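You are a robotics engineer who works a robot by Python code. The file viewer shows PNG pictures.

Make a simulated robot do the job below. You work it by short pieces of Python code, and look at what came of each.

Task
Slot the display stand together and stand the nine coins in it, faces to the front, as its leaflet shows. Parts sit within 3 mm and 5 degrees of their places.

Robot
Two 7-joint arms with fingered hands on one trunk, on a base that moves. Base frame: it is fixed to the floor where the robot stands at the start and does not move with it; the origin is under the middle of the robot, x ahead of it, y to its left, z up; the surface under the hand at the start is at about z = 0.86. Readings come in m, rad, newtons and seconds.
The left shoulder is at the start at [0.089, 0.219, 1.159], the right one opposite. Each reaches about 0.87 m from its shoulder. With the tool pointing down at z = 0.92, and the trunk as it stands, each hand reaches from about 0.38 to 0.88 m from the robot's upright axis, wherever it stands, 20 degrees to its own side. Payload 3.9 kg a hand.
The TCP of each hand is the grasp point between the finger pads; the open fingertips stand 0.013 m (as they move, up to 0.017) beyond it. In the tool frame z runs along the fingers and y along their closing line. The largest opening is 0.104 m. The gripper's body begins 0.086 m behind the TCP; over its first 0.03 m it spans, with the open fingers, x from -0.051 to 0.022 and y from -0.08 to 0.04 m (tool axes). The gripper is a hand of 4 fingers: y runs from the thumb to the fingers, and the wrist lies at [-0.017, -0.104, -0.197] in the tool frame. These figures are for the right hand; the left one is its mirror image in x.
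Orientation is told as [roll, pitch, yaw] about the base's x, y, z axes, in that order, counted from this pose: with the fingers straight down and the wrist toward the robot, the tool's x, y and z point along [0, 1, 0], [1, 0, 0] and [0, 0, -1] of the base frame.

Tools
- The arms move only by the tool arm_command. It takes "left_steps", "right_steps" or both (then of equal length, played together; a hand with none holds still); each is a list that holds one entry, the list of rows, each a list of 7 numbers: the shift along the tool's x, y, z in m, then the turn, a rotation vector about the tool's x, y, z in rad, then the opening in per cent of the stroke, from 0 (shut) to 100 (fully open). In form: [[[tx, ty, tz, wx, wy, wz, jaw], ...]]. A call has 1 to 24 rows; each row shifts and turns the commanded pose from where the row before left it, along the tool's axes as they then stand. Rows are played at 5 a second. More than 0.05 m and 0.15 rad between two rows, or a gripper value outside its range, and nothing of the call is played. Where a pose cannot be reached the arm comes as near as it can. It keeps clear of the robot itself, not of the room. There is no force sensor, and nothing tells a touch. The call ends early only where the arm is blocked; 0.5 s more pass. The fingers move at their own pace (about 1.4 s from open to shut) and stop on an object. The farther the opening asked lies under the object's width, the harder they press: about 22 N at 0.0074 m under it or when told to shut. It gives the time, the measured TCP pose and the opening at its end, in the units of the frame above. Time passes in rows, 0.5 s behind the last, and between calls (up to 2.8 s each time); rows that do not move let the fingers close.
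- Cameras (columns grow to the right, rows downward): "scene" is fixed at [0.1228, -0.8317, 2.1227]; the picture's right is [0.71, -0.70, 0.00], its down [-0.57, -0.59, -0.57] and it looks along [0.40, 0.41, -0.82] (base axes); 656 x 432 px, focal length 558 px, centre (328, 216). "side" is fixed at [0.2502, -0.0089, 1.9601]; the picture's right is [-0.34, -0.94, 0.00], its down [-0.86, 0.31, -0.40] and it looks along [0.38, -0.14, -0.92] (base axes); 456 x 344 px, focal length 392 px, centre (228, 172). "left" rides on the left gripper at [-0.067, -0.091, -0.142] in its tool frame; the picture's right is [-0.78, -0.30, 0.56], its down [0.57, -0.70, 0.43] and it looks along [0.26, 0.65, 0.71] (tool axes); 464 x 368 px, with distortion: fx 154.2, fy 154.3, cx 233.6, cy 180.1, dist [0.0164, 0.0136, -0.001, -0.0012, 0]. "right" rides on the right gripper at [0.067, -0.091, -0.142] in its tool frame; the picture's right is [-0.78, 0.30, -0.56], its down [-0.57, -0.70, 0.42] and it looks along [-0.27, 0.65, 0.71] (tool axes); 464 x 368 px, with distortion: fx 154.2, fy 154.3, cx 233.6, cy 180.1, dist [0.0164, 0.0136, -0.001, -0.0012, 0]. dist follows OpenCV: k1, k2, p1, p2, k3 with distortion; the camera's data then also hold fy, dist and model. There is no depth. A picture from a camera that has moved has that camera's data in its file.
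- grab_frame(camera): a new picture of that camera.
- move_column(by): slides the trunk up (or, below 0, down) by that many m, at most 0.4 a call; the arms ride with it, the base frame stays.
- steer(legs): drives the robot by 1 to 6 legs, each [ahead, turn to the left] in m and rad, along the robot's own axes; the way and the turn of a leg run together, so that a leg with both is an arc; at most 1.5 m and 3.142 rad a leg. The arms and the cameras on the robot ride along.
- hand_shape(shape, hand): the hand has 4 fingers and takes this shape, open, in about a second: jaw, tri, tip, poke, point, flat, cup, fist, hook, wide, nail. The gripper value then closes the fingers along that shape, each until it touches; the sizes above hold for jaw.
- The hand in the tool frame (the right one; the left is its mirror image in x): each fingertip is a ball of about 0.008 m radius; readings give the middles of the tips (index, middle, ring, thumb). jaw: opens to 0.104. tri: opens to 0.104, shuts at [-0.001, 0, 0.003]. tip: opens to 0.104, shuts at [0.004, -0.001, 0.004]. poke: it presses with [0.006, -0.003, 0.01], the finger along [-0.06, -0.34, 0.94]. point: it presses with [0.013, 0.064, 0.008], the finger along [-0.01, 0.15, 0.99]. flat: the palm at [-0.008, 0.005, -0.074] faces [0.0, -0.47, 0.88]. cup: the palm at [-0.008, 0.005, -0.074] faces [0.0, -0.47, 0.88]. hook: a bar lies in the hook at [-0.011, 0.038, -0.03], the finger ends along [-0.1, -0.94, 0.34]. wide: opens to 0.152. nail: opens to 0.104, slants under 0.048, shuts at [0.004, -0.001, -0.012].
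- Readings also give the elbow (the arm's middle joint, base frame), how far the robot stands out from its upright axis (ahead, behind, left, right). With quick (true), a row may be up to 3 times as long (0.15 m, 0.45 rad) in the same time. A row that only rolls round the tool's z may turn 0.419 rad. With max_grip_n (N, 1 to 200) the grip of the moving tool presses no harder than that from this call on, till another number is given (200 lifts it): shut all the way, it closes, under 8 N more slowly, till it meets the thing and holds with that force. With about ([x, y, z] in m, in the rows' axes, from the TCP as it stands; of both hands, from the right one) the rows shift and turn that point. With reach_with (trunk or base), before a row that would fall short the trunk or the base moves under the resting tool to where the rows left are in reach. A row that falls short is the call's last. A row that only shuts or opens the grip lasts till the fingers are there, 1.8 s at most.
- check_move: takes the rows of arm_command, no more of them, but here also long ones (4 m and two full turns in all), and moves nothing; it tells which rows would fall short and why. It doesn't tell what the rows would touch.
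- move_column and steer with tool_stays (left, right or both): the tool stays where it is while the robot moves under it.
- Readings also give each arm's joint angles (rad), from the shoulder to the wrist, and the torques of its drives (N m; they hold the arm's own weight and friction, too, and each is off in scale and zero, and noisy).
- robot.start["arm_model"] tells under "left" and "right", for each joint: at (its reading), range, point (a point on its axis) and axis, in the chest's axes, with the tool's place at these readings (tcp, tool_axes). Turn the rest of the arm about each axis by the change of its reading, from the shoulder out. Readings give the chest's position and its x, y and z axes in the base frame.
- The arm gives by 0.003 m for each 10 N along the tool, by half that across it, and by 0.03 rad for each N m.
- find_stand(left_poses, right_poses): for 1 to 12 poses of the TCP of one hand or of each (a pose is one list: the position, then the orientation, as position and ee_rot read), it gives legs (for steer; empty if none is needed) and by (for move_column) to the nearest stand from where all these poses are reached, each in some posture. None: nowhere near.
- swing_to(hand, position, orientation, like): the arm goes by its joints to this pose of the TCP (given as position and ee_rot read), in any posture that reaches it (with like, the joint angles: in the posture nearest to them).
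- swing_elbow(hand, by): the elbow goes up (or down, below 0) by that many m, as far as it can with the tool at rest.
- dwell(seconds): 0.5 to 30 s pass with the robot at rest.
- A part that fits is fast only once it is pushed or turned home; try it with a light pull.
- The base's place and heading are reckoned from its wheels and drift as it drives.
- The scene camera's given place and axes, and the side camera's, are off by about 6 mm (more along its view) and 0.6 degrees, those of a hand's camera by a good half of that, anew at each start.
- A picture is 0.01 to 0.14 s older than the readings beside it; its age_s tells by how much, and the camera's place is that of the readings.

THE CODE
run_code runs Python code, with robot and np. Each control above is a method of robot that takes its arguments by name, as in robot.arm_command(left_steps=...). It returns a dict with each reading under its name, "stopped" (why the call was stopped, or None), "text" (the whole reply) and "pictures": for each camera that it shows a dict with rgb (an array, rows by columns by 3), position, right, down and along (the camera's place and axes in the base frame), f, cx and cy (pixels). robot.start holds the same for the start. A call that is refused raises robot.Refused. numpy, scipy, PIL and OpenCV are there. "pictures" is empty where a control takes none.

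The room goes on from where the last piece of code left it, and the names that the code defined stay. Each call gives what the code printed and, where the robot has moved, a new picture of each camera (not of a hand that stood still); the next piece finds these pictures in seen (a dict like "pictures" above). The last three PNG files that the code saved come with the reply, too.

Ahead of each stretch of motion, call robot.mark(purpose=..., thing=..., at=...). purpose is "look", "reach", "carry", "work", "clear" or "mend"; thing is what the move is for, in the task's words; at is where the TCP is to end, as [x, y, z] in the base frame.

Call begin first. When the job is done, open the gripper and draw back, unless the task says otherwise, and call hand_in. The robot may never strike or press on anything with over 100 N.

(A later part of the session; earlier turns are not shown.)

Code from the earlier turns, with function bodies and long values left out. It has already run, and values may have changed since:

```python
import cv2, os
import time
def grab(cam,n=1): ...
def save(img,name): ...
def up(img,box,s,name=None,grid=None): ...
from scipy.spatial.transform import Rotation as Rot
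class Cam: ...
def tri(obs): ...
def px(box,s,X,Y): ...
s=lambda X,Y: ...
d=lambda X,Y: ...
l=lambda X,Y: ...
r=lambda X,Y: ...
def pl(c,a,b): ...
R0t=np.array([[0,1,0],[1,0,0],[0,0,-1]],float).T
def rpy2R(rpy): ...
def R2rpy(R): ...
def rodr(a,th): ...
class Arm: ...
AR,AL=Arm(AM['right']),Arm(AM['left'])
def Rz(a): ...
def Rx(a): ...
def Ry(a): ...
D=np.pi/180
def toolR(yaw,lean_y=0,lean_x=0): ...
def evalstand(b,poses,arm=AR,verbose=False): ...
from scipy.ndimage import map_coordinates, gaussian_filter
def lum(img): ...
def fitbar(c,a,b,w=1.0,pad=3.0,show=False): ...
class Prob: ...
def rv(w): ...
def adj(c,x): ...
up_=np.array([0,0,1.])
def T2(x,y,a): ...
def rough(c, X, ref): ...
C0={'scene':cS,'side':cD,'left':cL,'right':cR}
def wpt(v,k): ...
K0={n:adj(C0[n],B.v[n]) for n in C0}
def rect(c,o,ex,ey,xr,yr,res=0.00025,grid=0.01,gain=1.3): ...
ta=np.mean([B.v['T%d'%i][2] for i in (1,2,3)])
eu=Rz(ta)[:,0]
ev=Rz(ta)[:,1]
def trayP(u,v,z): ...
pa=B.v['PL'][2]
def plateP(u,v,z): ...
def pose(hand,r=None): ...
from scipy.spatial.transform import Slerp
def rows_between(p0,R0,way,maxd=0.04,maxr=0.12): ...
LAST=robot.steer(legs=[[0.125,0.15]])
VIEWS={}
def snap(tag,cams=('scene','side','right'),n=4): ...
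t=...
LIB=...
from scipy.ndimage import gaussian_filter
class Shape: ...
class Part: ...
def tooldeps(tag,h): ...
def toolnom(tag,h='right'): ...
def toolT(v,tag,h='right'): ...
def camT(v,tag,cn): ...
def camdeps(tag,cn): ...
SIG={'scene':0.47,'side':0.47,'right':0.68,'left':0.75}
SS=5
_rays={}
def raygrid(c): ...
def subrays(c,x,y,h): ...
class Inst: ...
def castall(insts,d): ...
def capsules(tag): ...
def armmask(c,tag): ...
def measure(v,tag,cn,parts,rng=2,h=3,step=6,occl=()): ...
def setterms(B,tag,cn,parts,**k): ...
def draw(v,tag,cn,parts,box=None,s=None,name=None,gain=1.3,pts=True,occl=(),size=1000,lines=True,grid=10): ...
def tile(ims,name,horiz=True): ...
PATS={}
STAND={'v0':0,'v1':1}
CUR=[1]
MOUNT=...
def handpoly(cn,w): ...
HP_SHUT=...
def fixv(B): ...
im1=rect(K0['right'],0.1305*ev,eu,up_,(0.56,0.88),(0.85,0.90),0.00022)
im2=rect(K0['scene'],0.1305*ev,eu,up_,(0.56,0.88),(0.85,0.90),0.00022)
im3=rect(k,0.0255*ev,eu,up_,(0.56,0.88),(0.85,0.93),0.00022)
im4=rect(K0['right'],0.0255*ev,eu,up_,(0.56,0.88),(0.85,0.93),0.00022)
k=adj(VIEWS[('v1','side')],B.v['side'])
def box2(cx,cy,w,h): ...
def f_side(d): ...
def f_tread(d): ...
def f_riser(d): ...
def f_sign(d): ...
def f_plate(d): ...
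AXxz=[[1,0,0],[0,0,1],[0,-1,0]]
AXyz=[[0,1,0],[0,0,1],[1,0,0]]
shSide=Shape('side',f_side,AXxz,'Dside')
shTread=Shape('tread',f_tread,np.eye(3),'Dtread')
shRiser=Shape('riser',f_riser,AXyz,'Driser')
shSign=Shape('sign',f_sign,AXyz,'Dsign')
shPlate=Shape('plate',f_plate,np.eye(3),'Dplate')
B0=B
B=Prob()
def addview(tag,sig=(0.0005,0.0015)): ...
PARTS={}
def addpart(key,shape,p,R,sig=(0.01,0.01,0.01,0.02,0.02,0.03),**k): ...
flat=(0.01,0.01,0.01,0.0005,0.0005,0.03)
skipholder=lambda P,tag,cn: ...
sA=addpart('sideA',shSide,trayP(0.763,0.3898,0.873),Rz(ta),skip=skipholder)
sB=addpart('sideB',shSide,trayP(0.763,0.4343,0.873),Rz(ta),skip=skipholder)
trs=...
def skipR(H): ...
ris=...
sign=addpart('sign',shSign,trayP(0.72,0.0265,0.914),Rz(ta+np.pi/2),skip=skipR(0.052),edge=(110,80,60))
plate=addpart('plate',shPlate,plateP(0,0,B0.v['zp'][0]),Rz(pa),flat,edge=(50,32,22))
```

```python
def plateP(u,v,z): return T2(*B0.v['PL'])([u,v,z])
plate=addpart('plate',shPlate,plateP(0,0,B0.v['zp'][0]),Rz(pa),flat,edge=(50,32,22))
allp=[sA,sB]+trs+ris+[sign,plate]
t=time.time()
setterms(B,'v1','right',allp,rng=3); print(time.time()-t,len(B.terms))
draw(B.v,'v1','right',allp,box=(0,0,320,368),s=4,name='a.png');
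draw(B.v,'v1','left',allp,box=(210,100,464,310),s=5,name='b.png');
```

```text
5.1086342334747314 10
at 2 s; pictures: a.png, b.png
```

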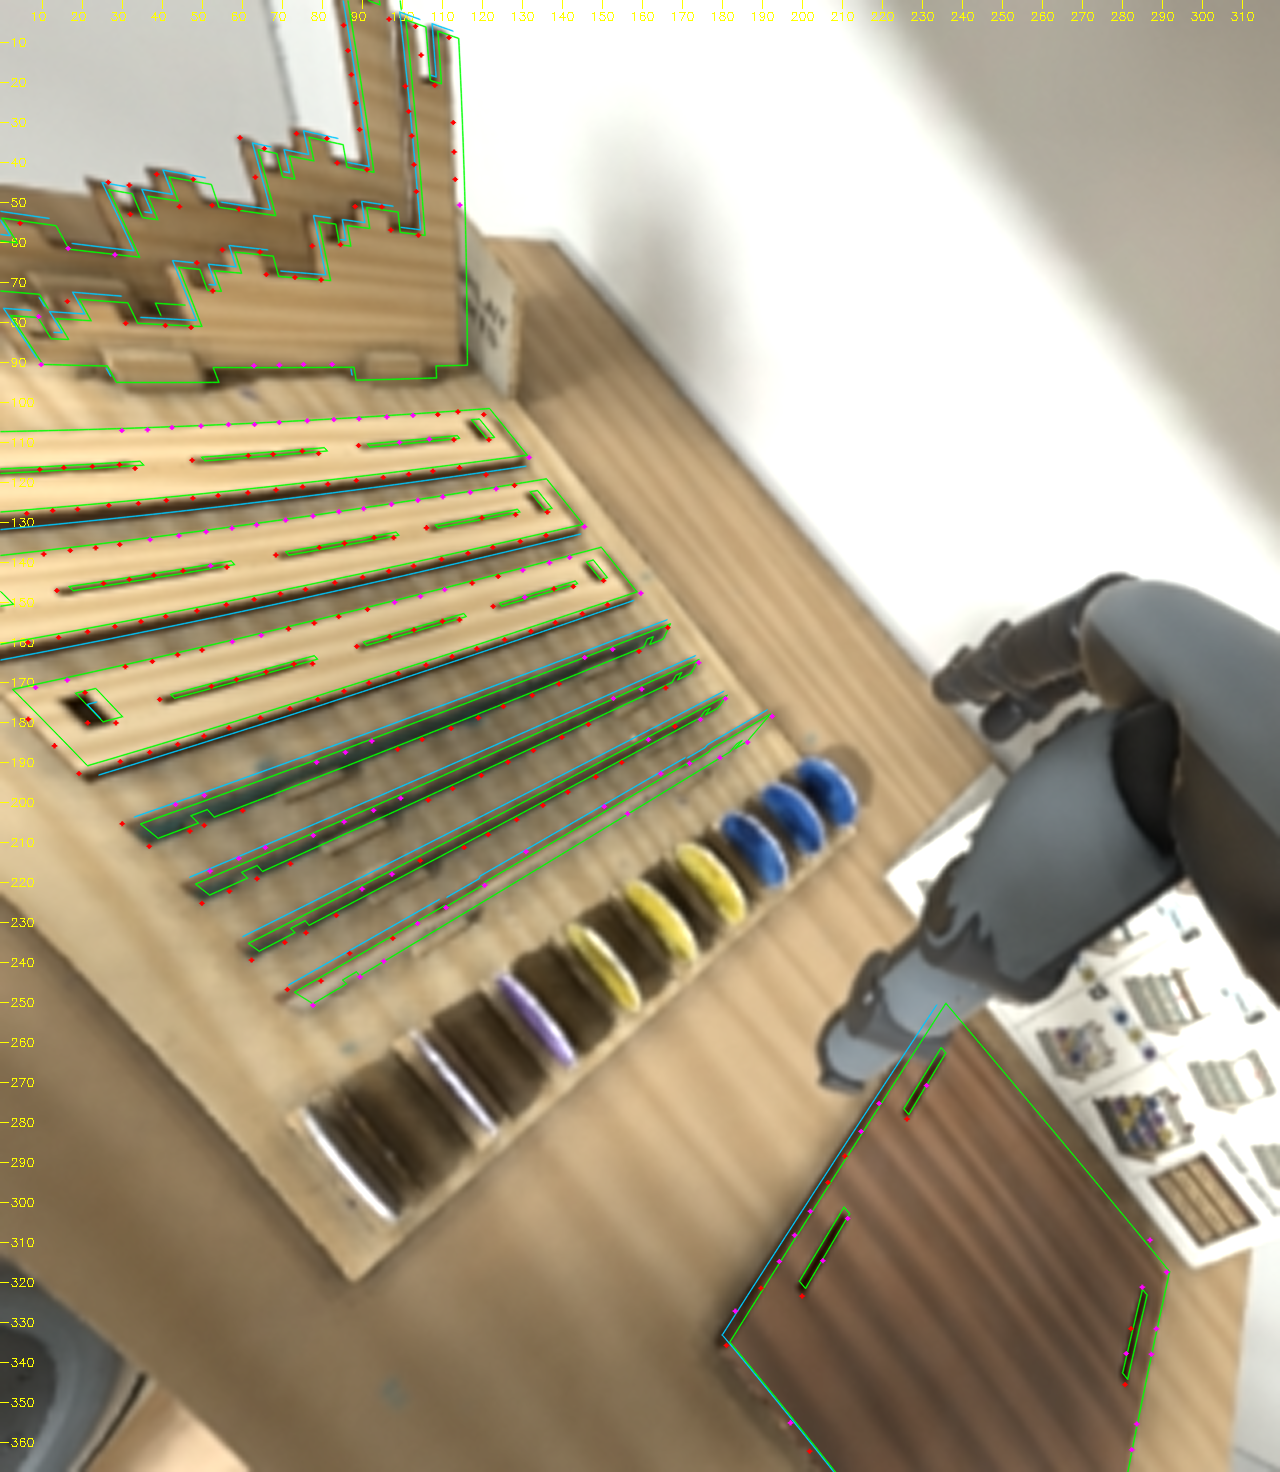

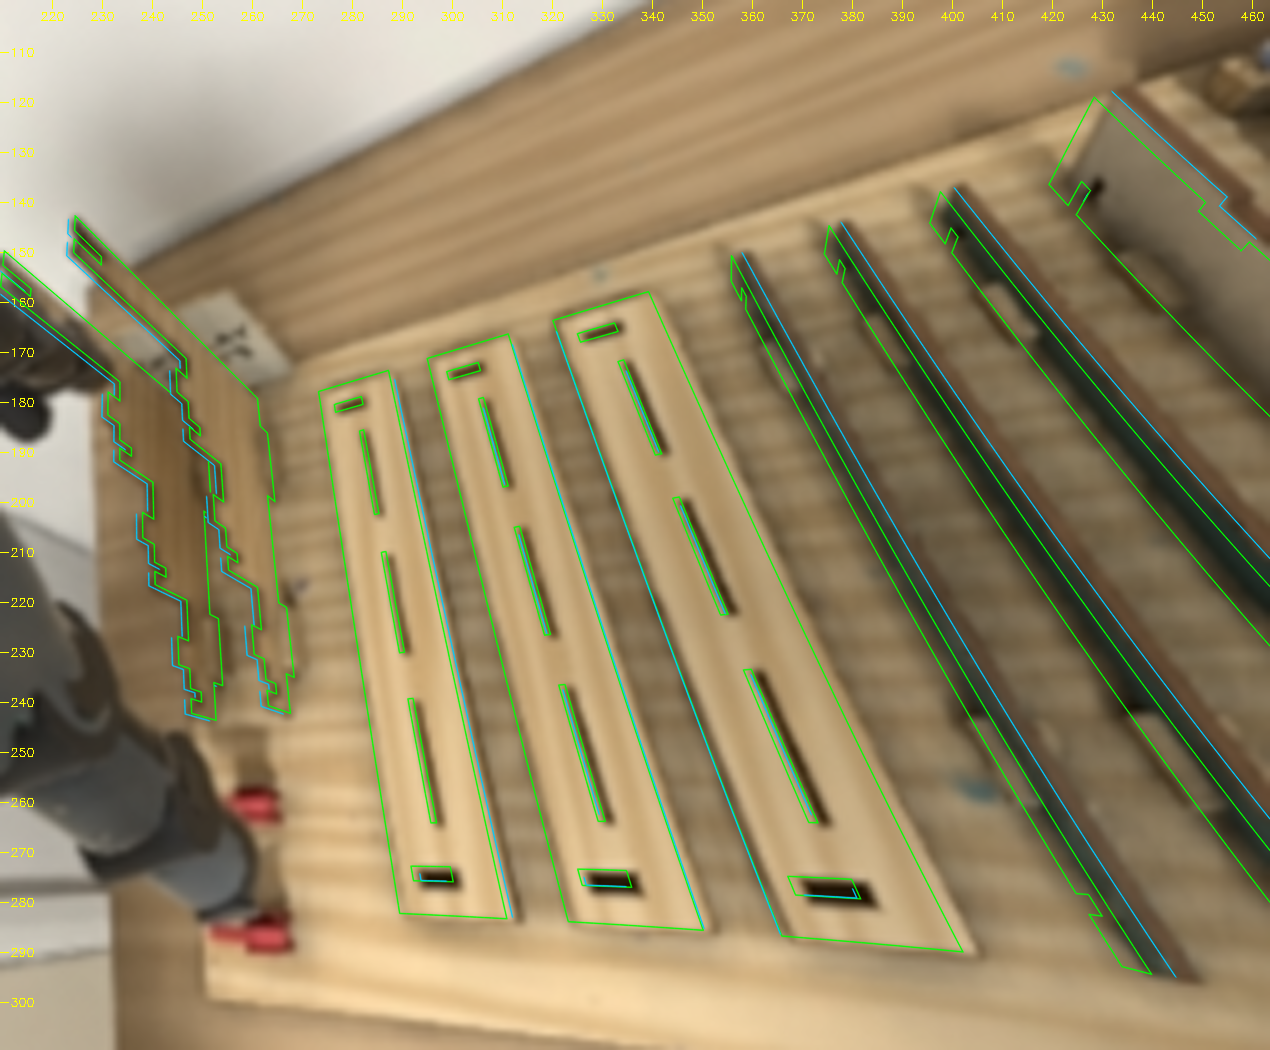

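```python
def report(sel=''):
    out={}
    for k,r in B.rms(sel).items():
        t,c,p=(k.split('|')+['',''])[:3]; r=np.linalg.norm(r.reshape(-1,2),axis=1) if '|' in k else np.abs(r)
        out.setdefault((t,c),[]).append('%s:%d/%.1f'%(p,len(r),np.median(r)))
    for k,v in out.items(): print(k,' '.join(v))
def show(*keys):
    for k in keys:
        if k in PARTS:
            p,R=PARTS[k].local(B.v); print(k,(p*1000).round(1),'rot',(B.v[k][3:]/D).round(2),'sd',(B.sd[k][:3]*1000).round(2) if k in B.sd else '',(B.sd[k][3:]/D).round(2) if k in B.sd else '')
        else: print(k,(B.v[k]*1000).round(2),'sd',(B.sd[k]*1000).round(2) if k in B.sd else '')
vs=[(t,c) for t in ('v0','v1') for c in ('scene','side','right','left')]
t0=time.time()
for tg,cn in vs: setterms(B,tg,cn,trs+[plate],rng=3,step=9,occl=ris+[sign])
B.solve(huber=5,it=5); B.solve()
for tg,cn in vs: setterms(B,tg,cn,allp,rng=2,step=7)
B.solve(huber=3,it=5); B.solve()
print(time.time()-t0)
for tg,cn in vs: setterms(B,tg,cn,allp,rng=1,step=7)
B.solve()
report(); show(*B.v.keys()); print(time.time()-t0)
```

```text
35.30939531326294
('v0', 'scene') sideA:15/0.5 sideB:11/0.5 tread1:21/0.6 tread2:18/0.6 tread3:14/0.5 riser1:6/1.6 riser2:5/0.6 riser3:4/0.8 sign:5/0.5 plate:43/0.4
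('v0', 'side') sideA:11/0.8 sideB:13/0.6 tread1:4/0.9 tread2:3/0.3 tread3:15/0.6 riser1:9/0.5 riser2:10/0.6 riser3:10/0.5 sign:9/0.5 plate:13/0.5
('v0', 'right') sideA:21/1.0 sideB:3/1.1 tread1:36/0.8 tread2:42/0.9 tread3:38/0.6 riser1:19/1.4 riser2:14/0.6 riser3:14/0.8 sign:17/0.7 plate:23/0.6
('v0', 'left') sideA:2/0.8 tread1:17/0.7 tread2:25/1.0 tread3:30/0.9 riser1:12/0.9 riser2:9/1.5 riser3:12/1.1 sign:13/0.5 plate:1/1.8
('v1', 'scene') sideA:14/0.3 sideB:13/0.6 tread1:6/0.5 tread2:7/0.3 tread3:6/0.9 riser1:3/1.4 riser2:5/1.2 riser3:3/0.0 sign:6/0.5 plate:39/0.3
('v1', 'side') sideA:3/0.8 sideB:2/0.7 tread1:18/0.6 tread2:28/0.4 tread3:29/0.4 riser1:11/0.6 riser2:10/0.7 riser3:10/0.3 sign:9/0.5 plate:11/0.5
('v1', 'right') sideA:39/0.8 sideB:30/0.3 tread1:41/0.9 tread2:51/0.5 tread3:51/0.4 riser1:19/0.4 riser2:16/0.7 riser3:16/0.5 sign:11/0.5 plate:20/0.8
('v1', 'left') sideA:12/0.4 sideB:9/0.9 tread1:41/0.7 tread2:43/1.1 tread3:48/1.1 riser1:24/1.0 riser2:22/1.0 riser3:13/0.9 sign:6/0.5
scene [-2.08 -1.58 -5.27  2.78  5.4  -7.17] sd [2.68 2.32 3.19 1.37 1.71 2.14]
side [-0.27 -0.58  0.79 -1.8  -7.27 -2.12] sd [2.04 2.58 2.51 2.24 1.61 2.32]
left [-0.67 -1.74  8.14 -1.14  6.85 -1.52] sd [1.57 1.58 2.   2.18 2.07 2.23]
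right [-0.6   0.53 -2.59 -5.02 -3.71 -5.88] sd [1.52 1.46 1.98 1.81 1.64 2.09]
Dside [-94.9   99.97  60.46  35.45  26.69  10.06   6.45  11.64  29.69  14.9   11.29  78.49 200.79  89.15  22.22   4.08  39.    48.99  55.31  11.  ] sd [0.67 0.63 0.15 0.16 0.3  0.14 0.19 0.2  0.14 0.18 0.16 0.62 0.56 0.64 0.29 0.18 0.5  0.49 0.29 1.  ]
Dtread [135.25 -27.67  17.14 120.71  17.57   5.73  -4.8   53.93   2.36  74.53  12.64] sd [0.28 0.12 0.12 0.26 0.21 0.24 0.11 0.2  0.07 0.18 0.22]
Driser [135.35  25.27 120.71   5.67  12.     5.46] sd [0.29 0.24 0.3  0.39 1.   0.11]
Dsign [136.02  56.28 121.23   5.08  19.27   3.38  71.83  17.2    4.65] sd [0.34 0.69 0.37 0.47 0.99 0.15 0.64 1.18 0.49]
Dplate [-116.66  105.14  141.2   121.03   55.53   41.22   51.15    5.32   14.01] sd [0.34 0.43 0.29 0.26 0.24 0.47 0.59 0.22 0.83]
d_v0right [ 0.33 -0.23 -0.03  0.83  0.32 -0.61] sd [0.45 0.46 0.39 1.14 1.1  1.23]
d_v0left [-0.35  0.16 -0.12 -1.51 -0.65 -0.43] sd [0.45 0.46 0.42 1.32 1.27 1.26]
d_v1right [-0.31  0.19  0.03 -0.2  -0.58  0.33] sd [0.44 0.46 0.39 1.15 1.09 1.22]
d_v1left [ 0.36 -0.04  0.14  2.04  0.17  0.47] sd [0.44 0.46 0.41 1.32 1.25 1.24]
odo0 [-2.52 -0.93  0.05 -0.01 -0.09  1.15] sd [0.71 0.7  0.27 0.47 0.48 1.32]
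sideA [825.5 216.  872.6] rot [ 0.2  -0.02  0.22] sd [2.05 1.76 2.01] [0.17 0.13 0.2 ]
sideB [834.6 259.3 872.8] rot [-0.1   0.06  0.18] sd [2.1  1.8  2.02] [0.17 0.14 0.21]
tread1 [768.3 165.  873.6] rot [-0.   -0.01 -0.05] sd [1.88 1.67 1.98] [0.03 0.03 0.15]
tread2 [754.6 100.3 873.6] rot [-0.   -0.    0.06] sd [1.83 1.63 1.97] [0.03 0.03 0.14]
tread3 [740.7  35.1 873.9] rot [-0.   -0.01  0.07] sd [1.79 1.59 1.96] [0.03 0.03 0.14]
riser1 [727.1 -27.1 885.6] rot [ 0.03 -2.71  0.26] sd [1.77 1.57 1.95] [0.14 0.28 0.15]
riser2 [719.9 -61.7 886.5] rot [ 0.36 -2.77  0.28] sd [1.76 1.56 1.95] [0.14 0.28 0.15]
riser3 [712.4 -95.9 886.5] rot [-0.01 -2.32  0.24] sd [1.75 1.56 1.95] [0.17 0.29 0.15]
sign [ 706.1 -130.2  915.8] rot [-0.31  0.67  0.08] sd [1.75 1.55 1.93] [0.14 0.19 0.14]
plate [ 645.1 -534.8  871.7] rot [-0.01  0.    0.07] sd [2.02 1.77 1.98] [0.03 0.03 0.14]
49.43902516365051
at 2 s; pictures: none, as the robot has not moved
```

```python
draw(B.v,'v1','right',allp,box=(0,0,200,260),s=6,name='a.png');
draw(B.v,'v1','left',allp,box=(260,110,464,300),s=7,name='b.png');
```

```text
at 2 s; pictures: a.png, b.png
```

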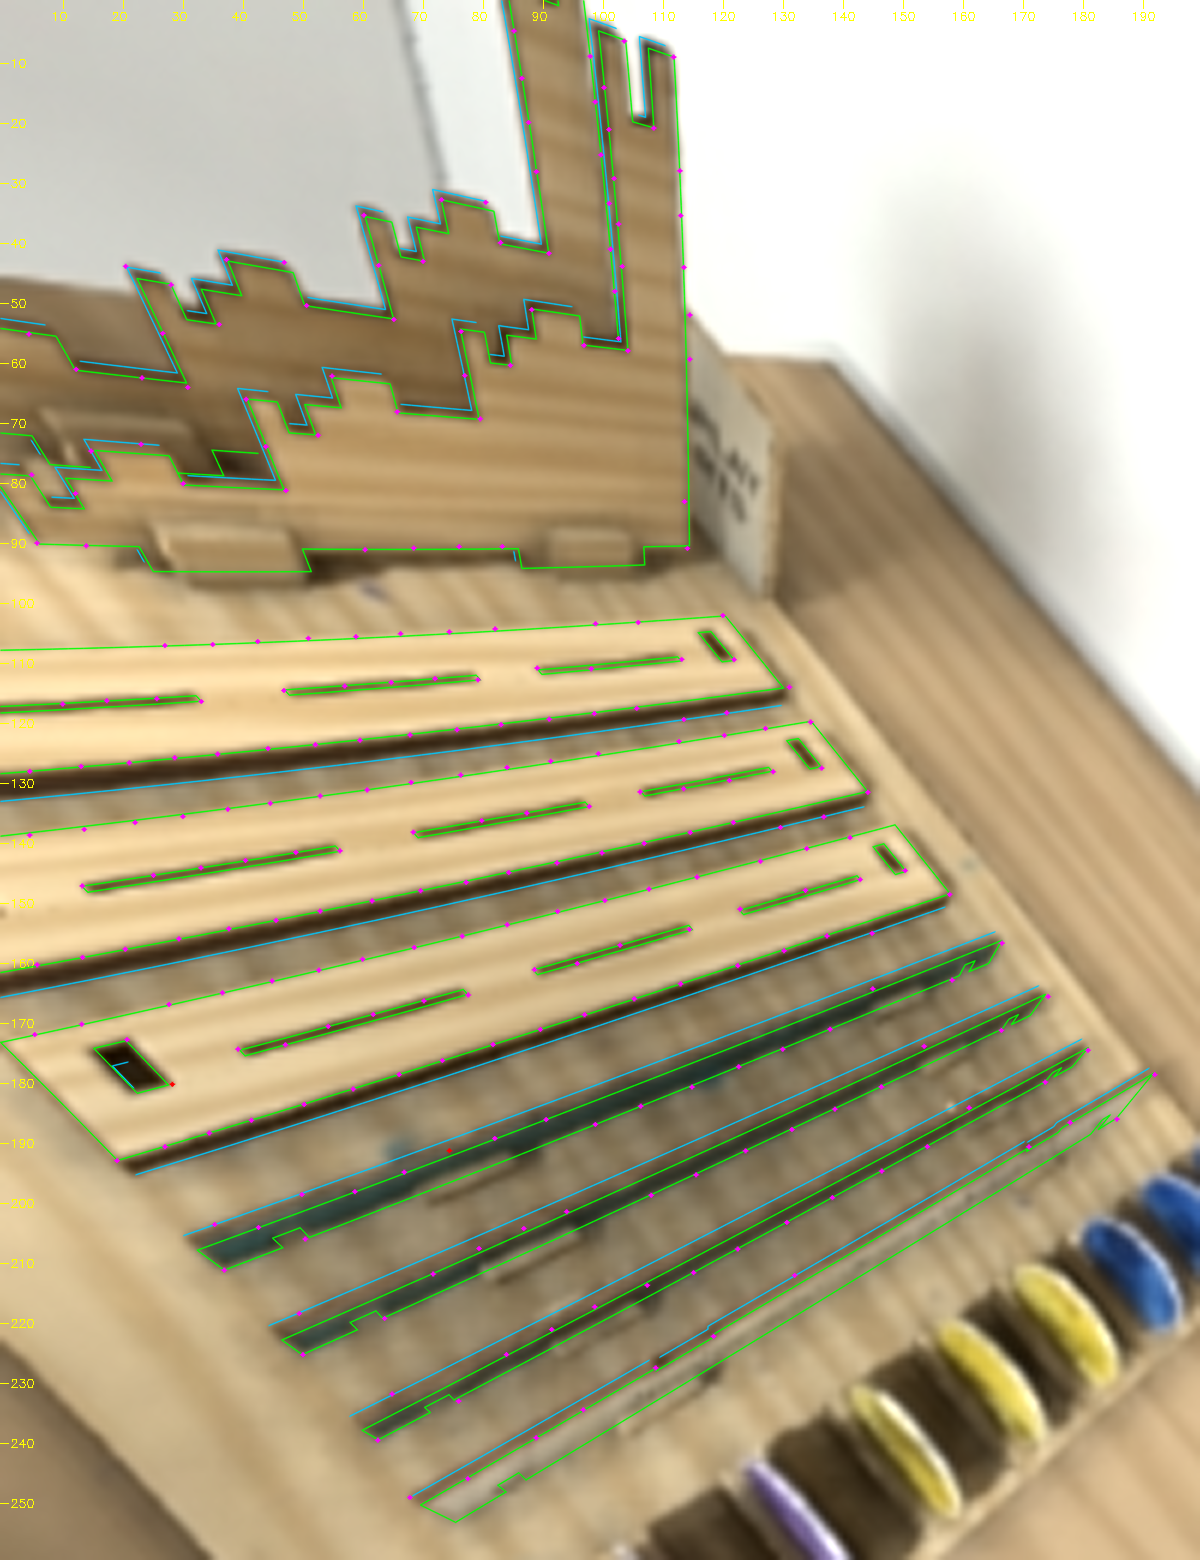

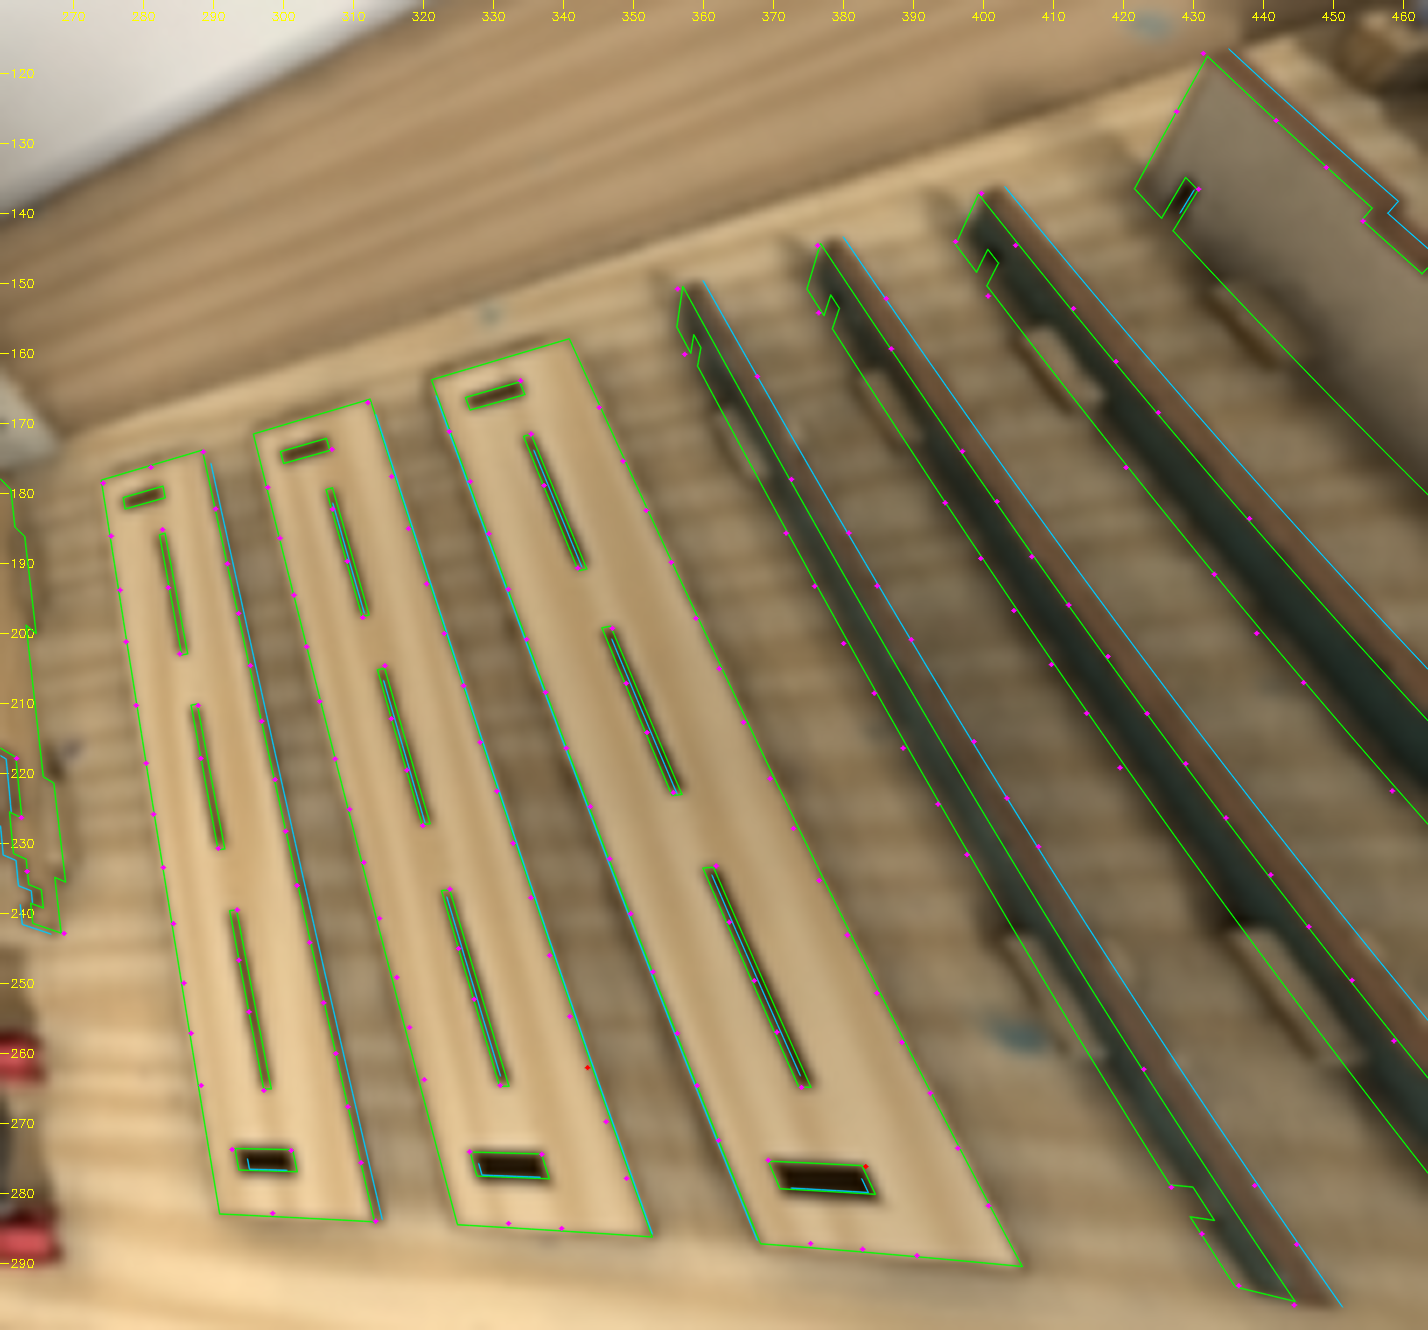

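```python
LIB2=r'''
def curtool(h='right'):
    tag=LASTTAG[h]; return toolT(B.v,tag,h)
def path(p0,R0,j0,way,vmax=0.04,wmax=0.13,acc=0.014,rad=0.04,n=None):
    """flowing path through way=[(p,R,jaw)], corners rounded; returns list of (p,R,jaw)"""
    P=[np.array(p0,float)]+[np.array(w[0],float) for w in way]; Rs=[R0]+[w[1] for w in way]; Js=[j0]+[w[2] for w in way]
    seg=[max(np.linalg.norm(P[i+1]-P[i]),np.linalg.norm(Rot.from_matrix(Rs[i].T@Rs[i+1]).as_rotvec())*vmax/wmax,1e-5) for i in range(len(way))]
    S=np.r_[0,np.cumsum(seg)]; sl=Slerp(S,Rot.from_matrix(np.array(Rs)))
    lin=lambda s:(np.array([np.interp(s,S,np.array(P)[:,k]) for k in range(3)]),sl(np.clip(s,0,S[-1])))
    rads=rad if isinstance(rad,(list,tuple)) else [rad]*len(way)
    def at(s):
        for i in range(1,len(way)):
            r=min(rads[i-1],seg[i-1]*0.5,seg[i]*0.5)
            if abs(s-S[i])<r:
                t=(s-S[i]+r)/(2*r); w=np.array([(1-t)**2,2*t*(1-t),t*t]); q=[lin(x) for x in (S[i]-r,S[i],S[i]+r)]
                return sum(a*b[0] for a,b in zip(w,q)),Rot.concatenate([b[1] for b in q]).mean(w).as_matrix()
        a,b=lin(s); return a,b.as_matrix()
    def prof(n): k=np.arange(n); return np.minimum(vmax,acc*np.minimum(k+0.7,n-k-0.3))
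    if n is None:
        n=1
        while prof(n).sum()<S[-1]: n+=1
    st=np.cumsum(prof(n)); st*=S[-1]/st[-1]
    return [(*at(s),float(np.interp(s,S,Js))) for s in st]
def torows(p0,R0,poses):
    rows=[]; p,R=p0,R0
    for p1,R1,j in poses:
        rows.append([*map(float,R.T@(p1-p)),*map(float,Rot.from_matrix(R.T@R1).as_rotvec()),float(np.clip(j,0,100))]); p,R=p1,R1
    return rows
def brief(r,h='right'):
    print('t',r['time'],'stopped',r['stopped'],'pos',r[h+'_position'],'rpy',(np.array(r[h+'_ee_rot'])/D).round(1),'w',r[h+'_width'],'\n q',r[h+'_joint angles'],'elbow',r[h+'_elbow'],'chest z',r['chest position'][2],'\n tau',r[h+'_joint torques'],'\n tips',r[h+'_fingertips'])
    extra=[l for l in r['text'].split('\n') if not any(l.startswith(k) for k in ('time','left_','right_','trunk','robot x','stands','chest'))]
    if extra: print(extra)
NT=[1]
def newview(cams=('scene','side','right'),n=4,sig=(0.0005,0.0015)):
    NT[0]+=1; tag='v%d'%NT[0]; snap(tag,cams,n); addview(tag,sig)
    for h in ('right','left'):
        if h in cams: LASTTAG[h]=tag
    return tag
def play(poses,purpose,thing,grip=None,check=True,view=True,start=None):
    global LAST
    p0,R0=start or curtool(); rows=torows(p0,R0,poses); assert len(rows)<=24,len(rows)
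    if check:
        c=robot.check_move(right_steps=[rows])['text']
        if not c.startswith('every row'): print('NOT MOVED:',c); return None
    if purpose: robot.mark(purpose=purpose,thing=thing,at=[round(float(x),4) for x in poses[-1][0]])
    kw={} if grip is None else {'max_grip_n':grip}
    LAST=robot.arm_command(right_steps=[rows],**kw); JAW[0]=rows[-1][6]; GOAL[:]=[poses[-1][0],poses[-1][1]]; brief(LAST)
    if not view: return True
    tag=newview(); p,R=toolnom(tag); print(tag,len(rows),'rows; off goal mm',((p-GOAL[0])*1000).round(2),'deg',(Rot.from_matrix(R@GOAL[1].T).as_rotvec()/D).round(2))
    return tag
def go(way,purpose,thing,grip=None,pre=(),post=(),**k):
    p0,R0=curtool(); ps=list(pre); a=ps[-1] if ps else (p0,R0,JAW[0])
    return play(ps+path(*a,way,**k)+list(post),purpose,thing,grip)
'''
exec(LIB2)
LASTTAG={'right':'v1','left':'v1'}; JAW=[100]; GOAL=[None,None]
pA,RA=sA.local(B.v)
Rg=Rz(ta+0.22*D)@Rz(np.pi/2)@R0t@Ry(-25*D)
gA=pA+RA@[0.002,0,0.042]
pre=gA+RA@[-0.02,0,0.085]
p0,R0=curtool(); pr=path(p0,R0,100,[(pre+[-0.03,-0.06,0.06],Rg,30),(pre,Rg,22)],rad=0.06)
pl0,Rl0=curtool('left'); pl=path(pl0,Rl0,100,[([0.50,0.50,1.15],toolR(8),100)],n=len(pr)-2); pl+=[pl[-1]]*2
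rr,rl=torows(p0,R0,pr),torows(pl0,Rl0,pl)
print(len(rr),robot.check_move(right_steps=[rr],left_steps=[rl])['text'])
print(pre,R2rpy(Rg)/D)
```

```text
16 every row is in reach
left fingertips at the last pose, as now bent (base frame): [[0.561, 0.497, 1.146], [0.558, 0.52, 1.145], [0.555, 0.544, 1.149], [0.441, 0.492, 1.148]]
right fingertips at the last pose, as now bent (base frame): [[0.811, 0.279, 0.991], [0.832, 0.275, 1.0], [0.852, 0.271, 1.013], [0.796, 0.16, 0.998]]
[0.8078 0.2193 0.9996] [-25.      -0.      77.9174]
at 2 s; pictures: scene, side
```

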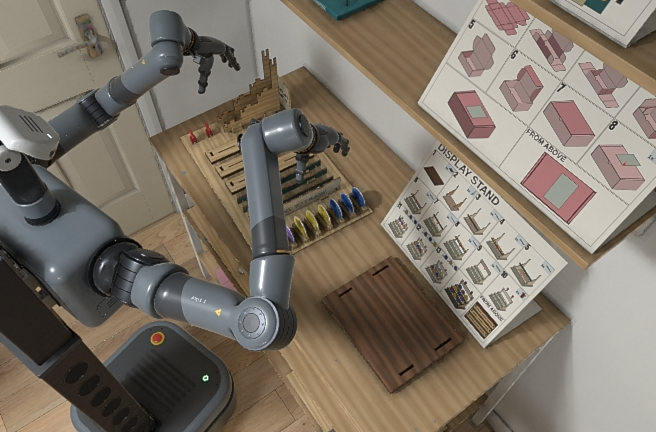

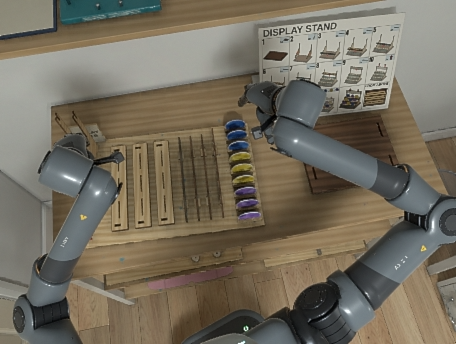

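```python
robot.mark(purpose='reach',thing='first side panel',at=[round(float(x),4) for x in pre])
LAST=robot.arm_command(right_steps=[rr],left_steps=[rl]); JAW[0]=22; brief(LAST); brief(LAST,'left')
tag=newview(('scene','side','right','left')); p,R=toolnom(tag); print(tag,(p-pre)*1000,Rot.from_matrix(R@Rg.T).as_rotvec()/D)
draw(B.v,tag,'right',allp,box=(0,0,464,368),s=3,name='a.png',grid=20);
draw(B.v,tag,'left',allp,box=(230,100,464,330),s=5,name='b.png');
```

```text
t 5.6 stopped None pos [0.8092, 0.219, 0.9959] rpy [-25.2  -0.1  77.8] w 0.0224 
 q [1.381, 0.384, -1.059, 1.269, 1.031, -1.011, -0.178] elbow [0.5305, -0.1618, 1.123] chest z 1.1471 
 tau [17.84, 3.84, 10.16, 2.36, -1.58, 0.58, 0.13] 
 tips [[0.0074, 0.0186, 0.0039], [-0.0109, 0.0187, 0.0038], [-0.0313, 0.0191, 0.0011], [0.0003, -0.0193, 0.0032]]
["left joints allow a turn about the tool's z of: [1.745, -2.443]", "right joints allow a turn about the tool's z of: [1.92, -0.698]"]
t 5.6 stopped None pos [0.5004, 0.5005, 1.1489] rpy [ 0.  -0.2  8.1] w 0.1039 
 q [0.084, 1.295, 0.665, 2.162, 1.412, -1.768, 0.429] elbow [0.1513, 0.5211, 1.0885] chest z 1.1471 
 tau [6.07, 11.26, 4.77, -1.34, -1.16, 0.83, -0.2] 
 tips [[-0.0123, 0.0581, 0.0033], [0.0112, 0.0595, 0.0045], [0.035, 0.06, -0.0007], [-0.0002, -0.0608, 0.001]]
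["left joints allow a turn about the tool's z of: [1.745, -2.443]", "right joints allow a turn about the tool's z of: [1.92, -0.698]"]
v2 [ 0.1772  0.7414 -0.5011] [-0.0076 -0.0633 -0.2091]
at 6 s; pictures: scene, right, left, side, a.png, b.png
```

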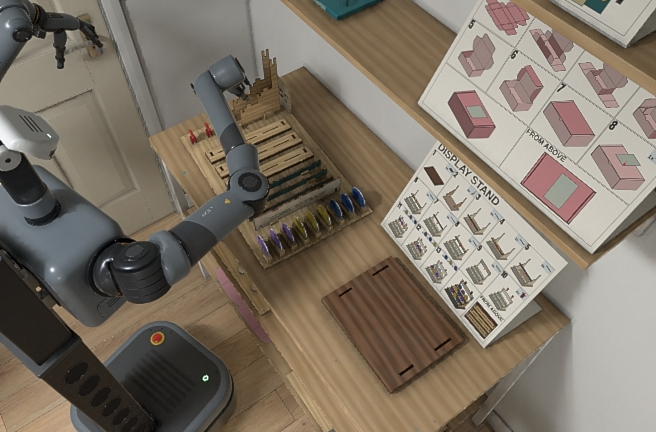

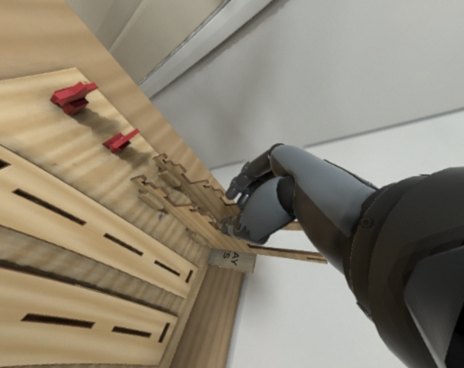

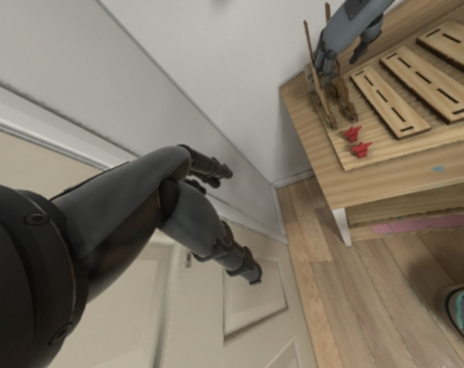

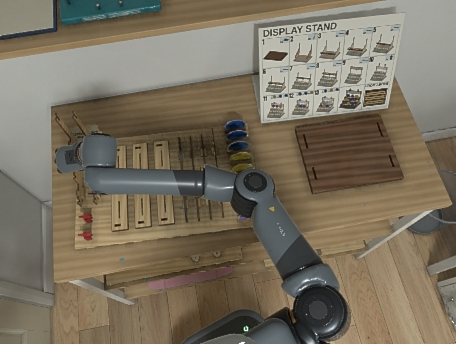

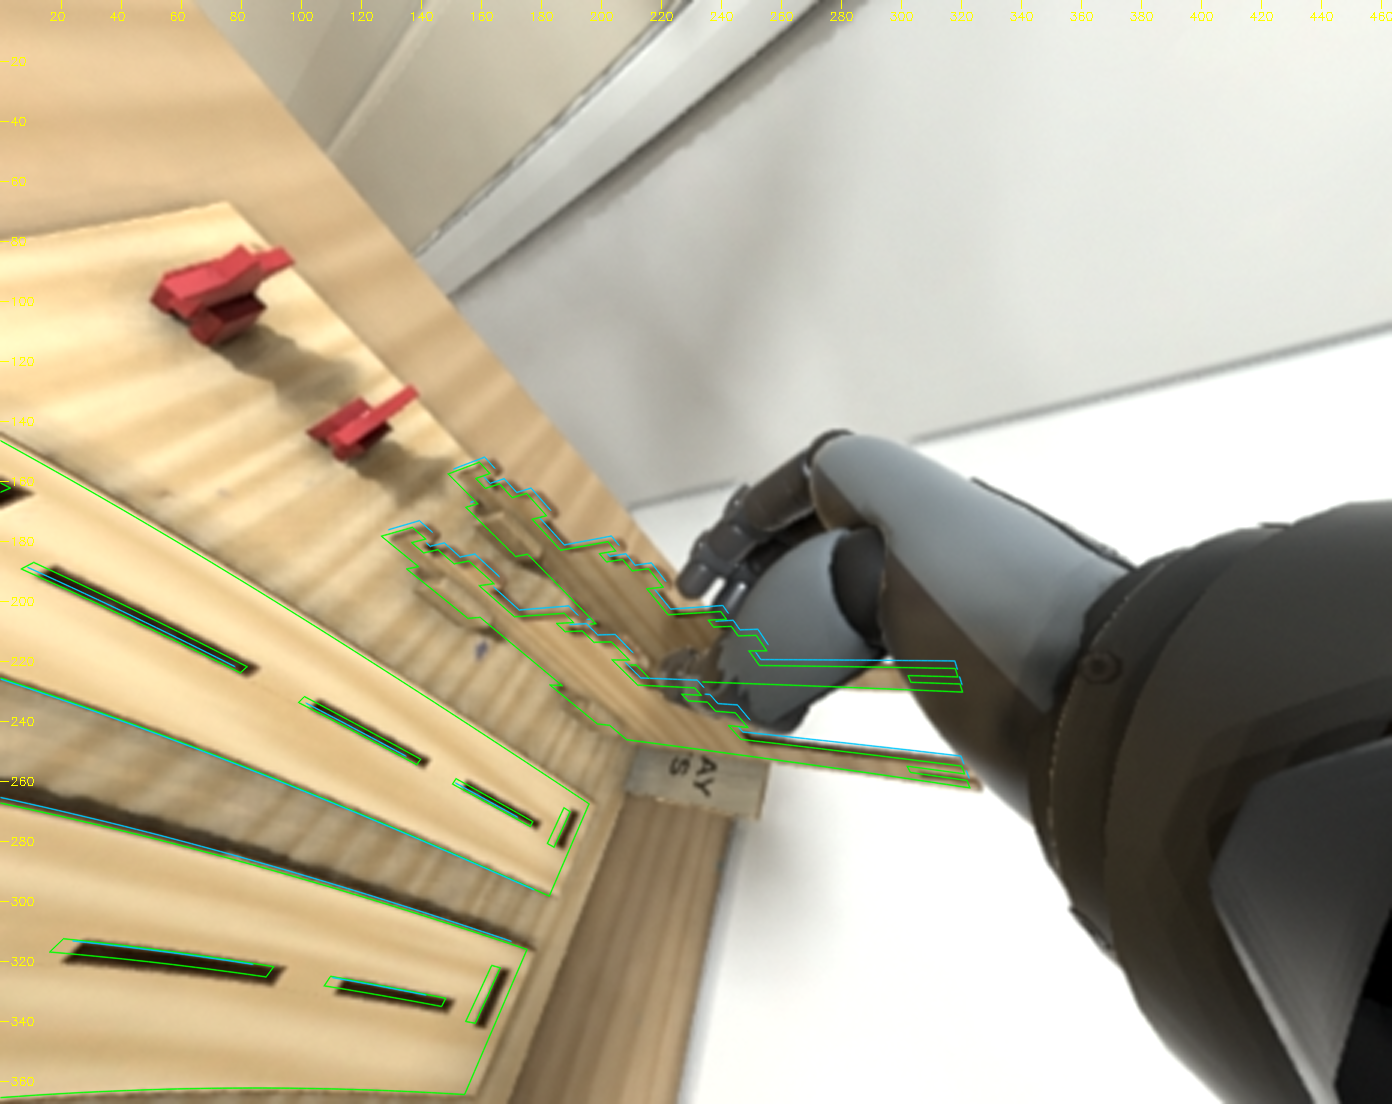

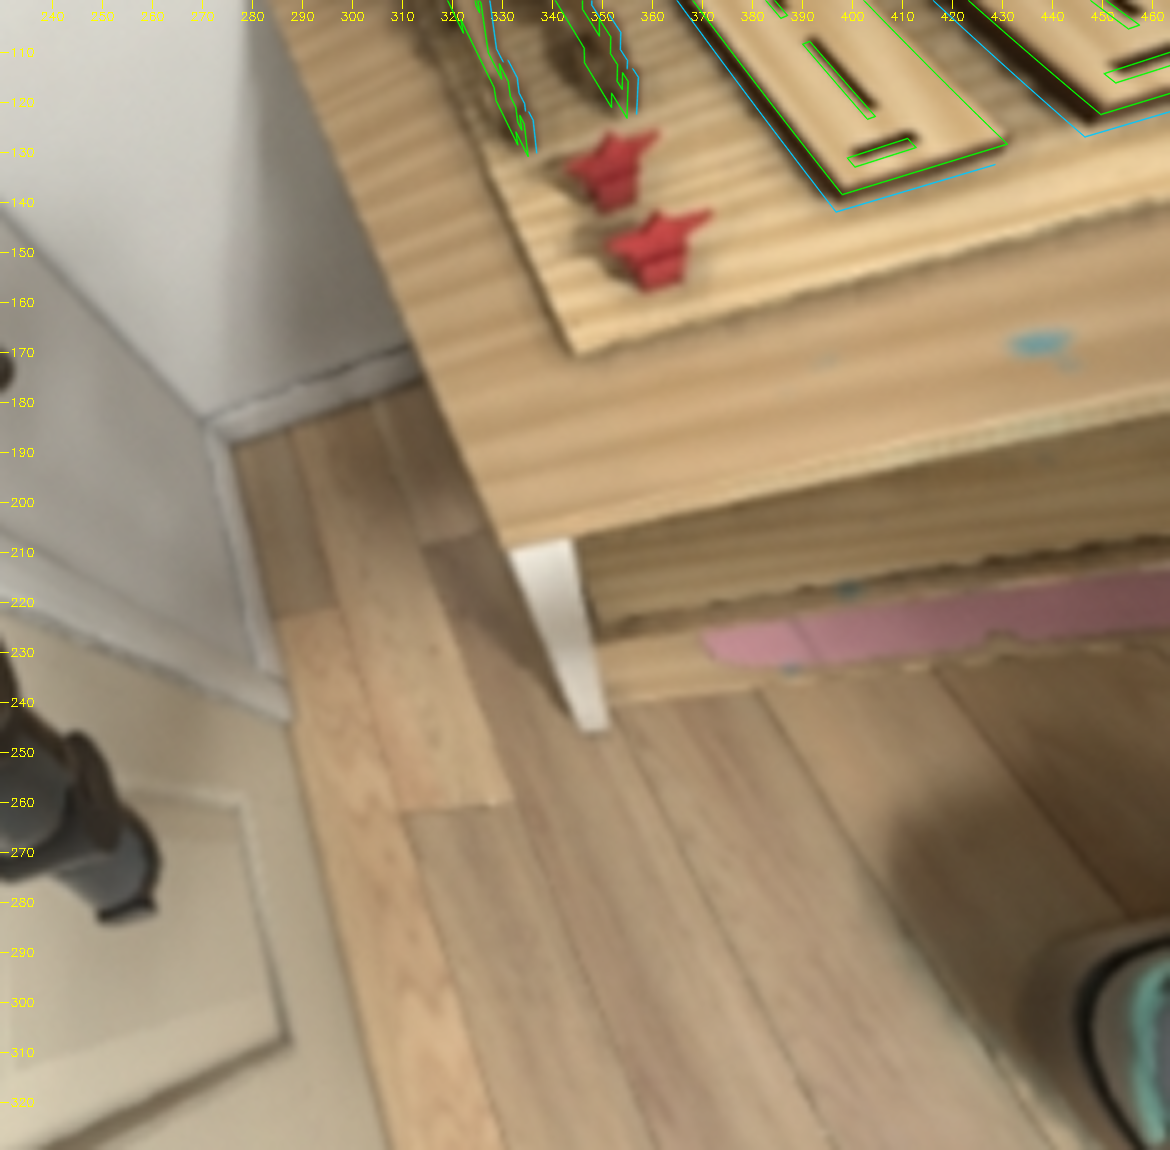

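```python
HP_SHUT=[[(464,163),(378,186),(335,158),(280,140),(245,158),(224,188),(218,225),(235,240),(260,248),(280,234),(298,225),(343,275),(358,320),(390,368),(464,368)]]
def hint(tag,cn,part,pl,uv,sig=0.5):
    def fn(v): t,R=part.T(v,tag); return (camT(v,tag,cn).proj(R@np.array(pl,float)+t)-uv)/sig
    B.term(fn,part.deps(tag)+camdeps(tag,cn),'hint')
def unhint(): B.terms=[t for t in B.terms if t[2]!='hint']
f3=lambda X,Y:px((0,0),3,X,Y)
hint('v2','right',trs[0],[0,-0.1207,0],f3(567,829),0.1); hint('v2','right',trs[1],[0,-0.1207,0],f3(492,997),0.1)
hint('v2','right',trs[0],[-0.0048,0.027,0],f3(48,573),0.1); hint('v2','right',trs[0],[-0.0048,-0.027,0],f3(251,669),0.1); hint('v2','right',trs[1],[-0.0048,0.027,0],f3(72,952),0.1)
hint('v2','left',trs[0],[0,0.1207,0],px((230,100),5,884,145),0.1)
B.solve(huber=20); unhint()
for rng in (2,1):
    for cn in ('right','left','scene','side'): setterms(B,'v2',cn,allp,rng=rng,step=7)
    B.solve()
report('v2'); show('scene','side','left','right','odo0',*[k for k in B.v if k.startswith('d_')],'sideA','sideB','plate','Dside','Dtread')
draw(B.v,'v2','right',allp,box=(0,140,340,368),s=4.5,name='a.png',grid=20);
up(VIEWS[('v2','right')].img*1.2,(40,65,150,165),10,'b.png',10)
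up(VIEWS[('v2','left')].img*1.3,(290,0,420,165),7,'c.png',10);
```

```text
('v2', 'right') sideA:33/1.1 sideB:12/0.8 tread1:71/0.9 tread2:44/0.9
('v2', 'left') sideA:7/0.7 sideB:12/0.8 tread1:28/1.2 tread2:30/1.5 tread3:17/0.4
('v2', 'scene') sideA:9/0.4 sideB:5/0.7 tread1:10/0.5 tread2:11/0.8 tread3:12/0.9 riser1:8/0.7 riser2:9/1.0 riser3:7/0.3 sign:11/0.6 plate:49/0.4
('v2', 'side') sideA:4/0.8 sideB:8/0.7 tread1:13/0.4 tread2:11/0.5 tread3:11/1.0 riser1:4/0.3 riser2:4/0.6 riser3:4/0.4 sign:4/0.4 plate:36/0.3
scene [-4.84 -3.06  0.74  4.14  6.31 -8.19] sd [2.   1.83 2.43 1.06 1.23 1.35]
side [-0.84 -0.69  3.87 -0.89 -8.91 -2.45] sd [1.41 2.03 1.94 1.75 1.12 1.42]
left [-0.65 -0.53  7.14  2.18  2.68 -1.61] sd [0.9  0.9  1.77 1.4  1.45 1.52]
right [-1.76 -1.34 -2.84 -3.73 -4.51 -5.73] sd [1.18 0.7  1.58 1.36 1.2  1.43]
odo0 [-1.63 -0.61  0.02 -0.17 -0.13  0.86] sd [0.63 0.6  0.26 0.47 0.48 1.2 ]
d_v0right [ 0.33 -0.32 -0.16 -0.11 -0.34 -0.27] sd [0.44 0.45 0.37 1.05 1.01 1.16]
d_v0left [-0.35  0.28  0.11 -1.06 -0.7  -1.11] sd [0.44 0.45 0.4  1.27 1.21 1.19]
d_v1right [-0.46  0.29 -0.32 -1.7  -1.43  0.96] sd [0.43 0.44 0.35 1.02 0.97 0.97]
d_v1left [ 0.12  0.31 -0.33  1.93  0.19 -0.51] sd [0.4  0.42 0.37 1.24 1.09 1.  ]
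d_v2right [ 0.23  0.03  0.47  2.44  1.5  -0.96] sd [0.48 0.48 0.41 1.11 1.13 1.  ]
d_v2left [ 0.26 -0.51  0.26 -0.86  0.17  1.71] sd [0.43 0.45 0.43 1.2  1.09 1.02]
sideA [825.3 215.9 876.3] rot [-0.02 -0.09  0.09] sd [1.02 0.92 1.79] [0.09 0.1  0.12]
sideB [834.6 259.7 876.2] rot [-0.16 -0.04 -0.  ] sd [1.04 0.94 1.79] [0.11 0.11 0.14]
plate [ 646.4 -530.7  874.4] rot [-0.   -0.    0.08] sd [1.26 0.98 1.83] [0.03 0.03 0.09]
Dside [-94.57  99.31  60.17  35.3   26.48   9.98   6.31  11.54  29.61  14.84  11.23  77.97 199.69  88.72  22.17   4.21  39.01  48.93  55.35  11.  ] sd [0.47 0.48 0.11 0.13 0.25 0.12 0.16 0.18 0.12 0.16 0.14 0.47 0.37 0.5  0.25 0.09 0.5  0.49 0.29 1.  ]
Dtread [134.65 -27.28  17.05 120.38  17.88   6.08  -4.72  53.48   2.55  74.3   12.87] sd [0.18 0.08 0.07 0.16 0.13 0.16 0.07 0.15 0.06 0.12 0.14]
at 6 s; pictures: a.png, b.png, c.png
```

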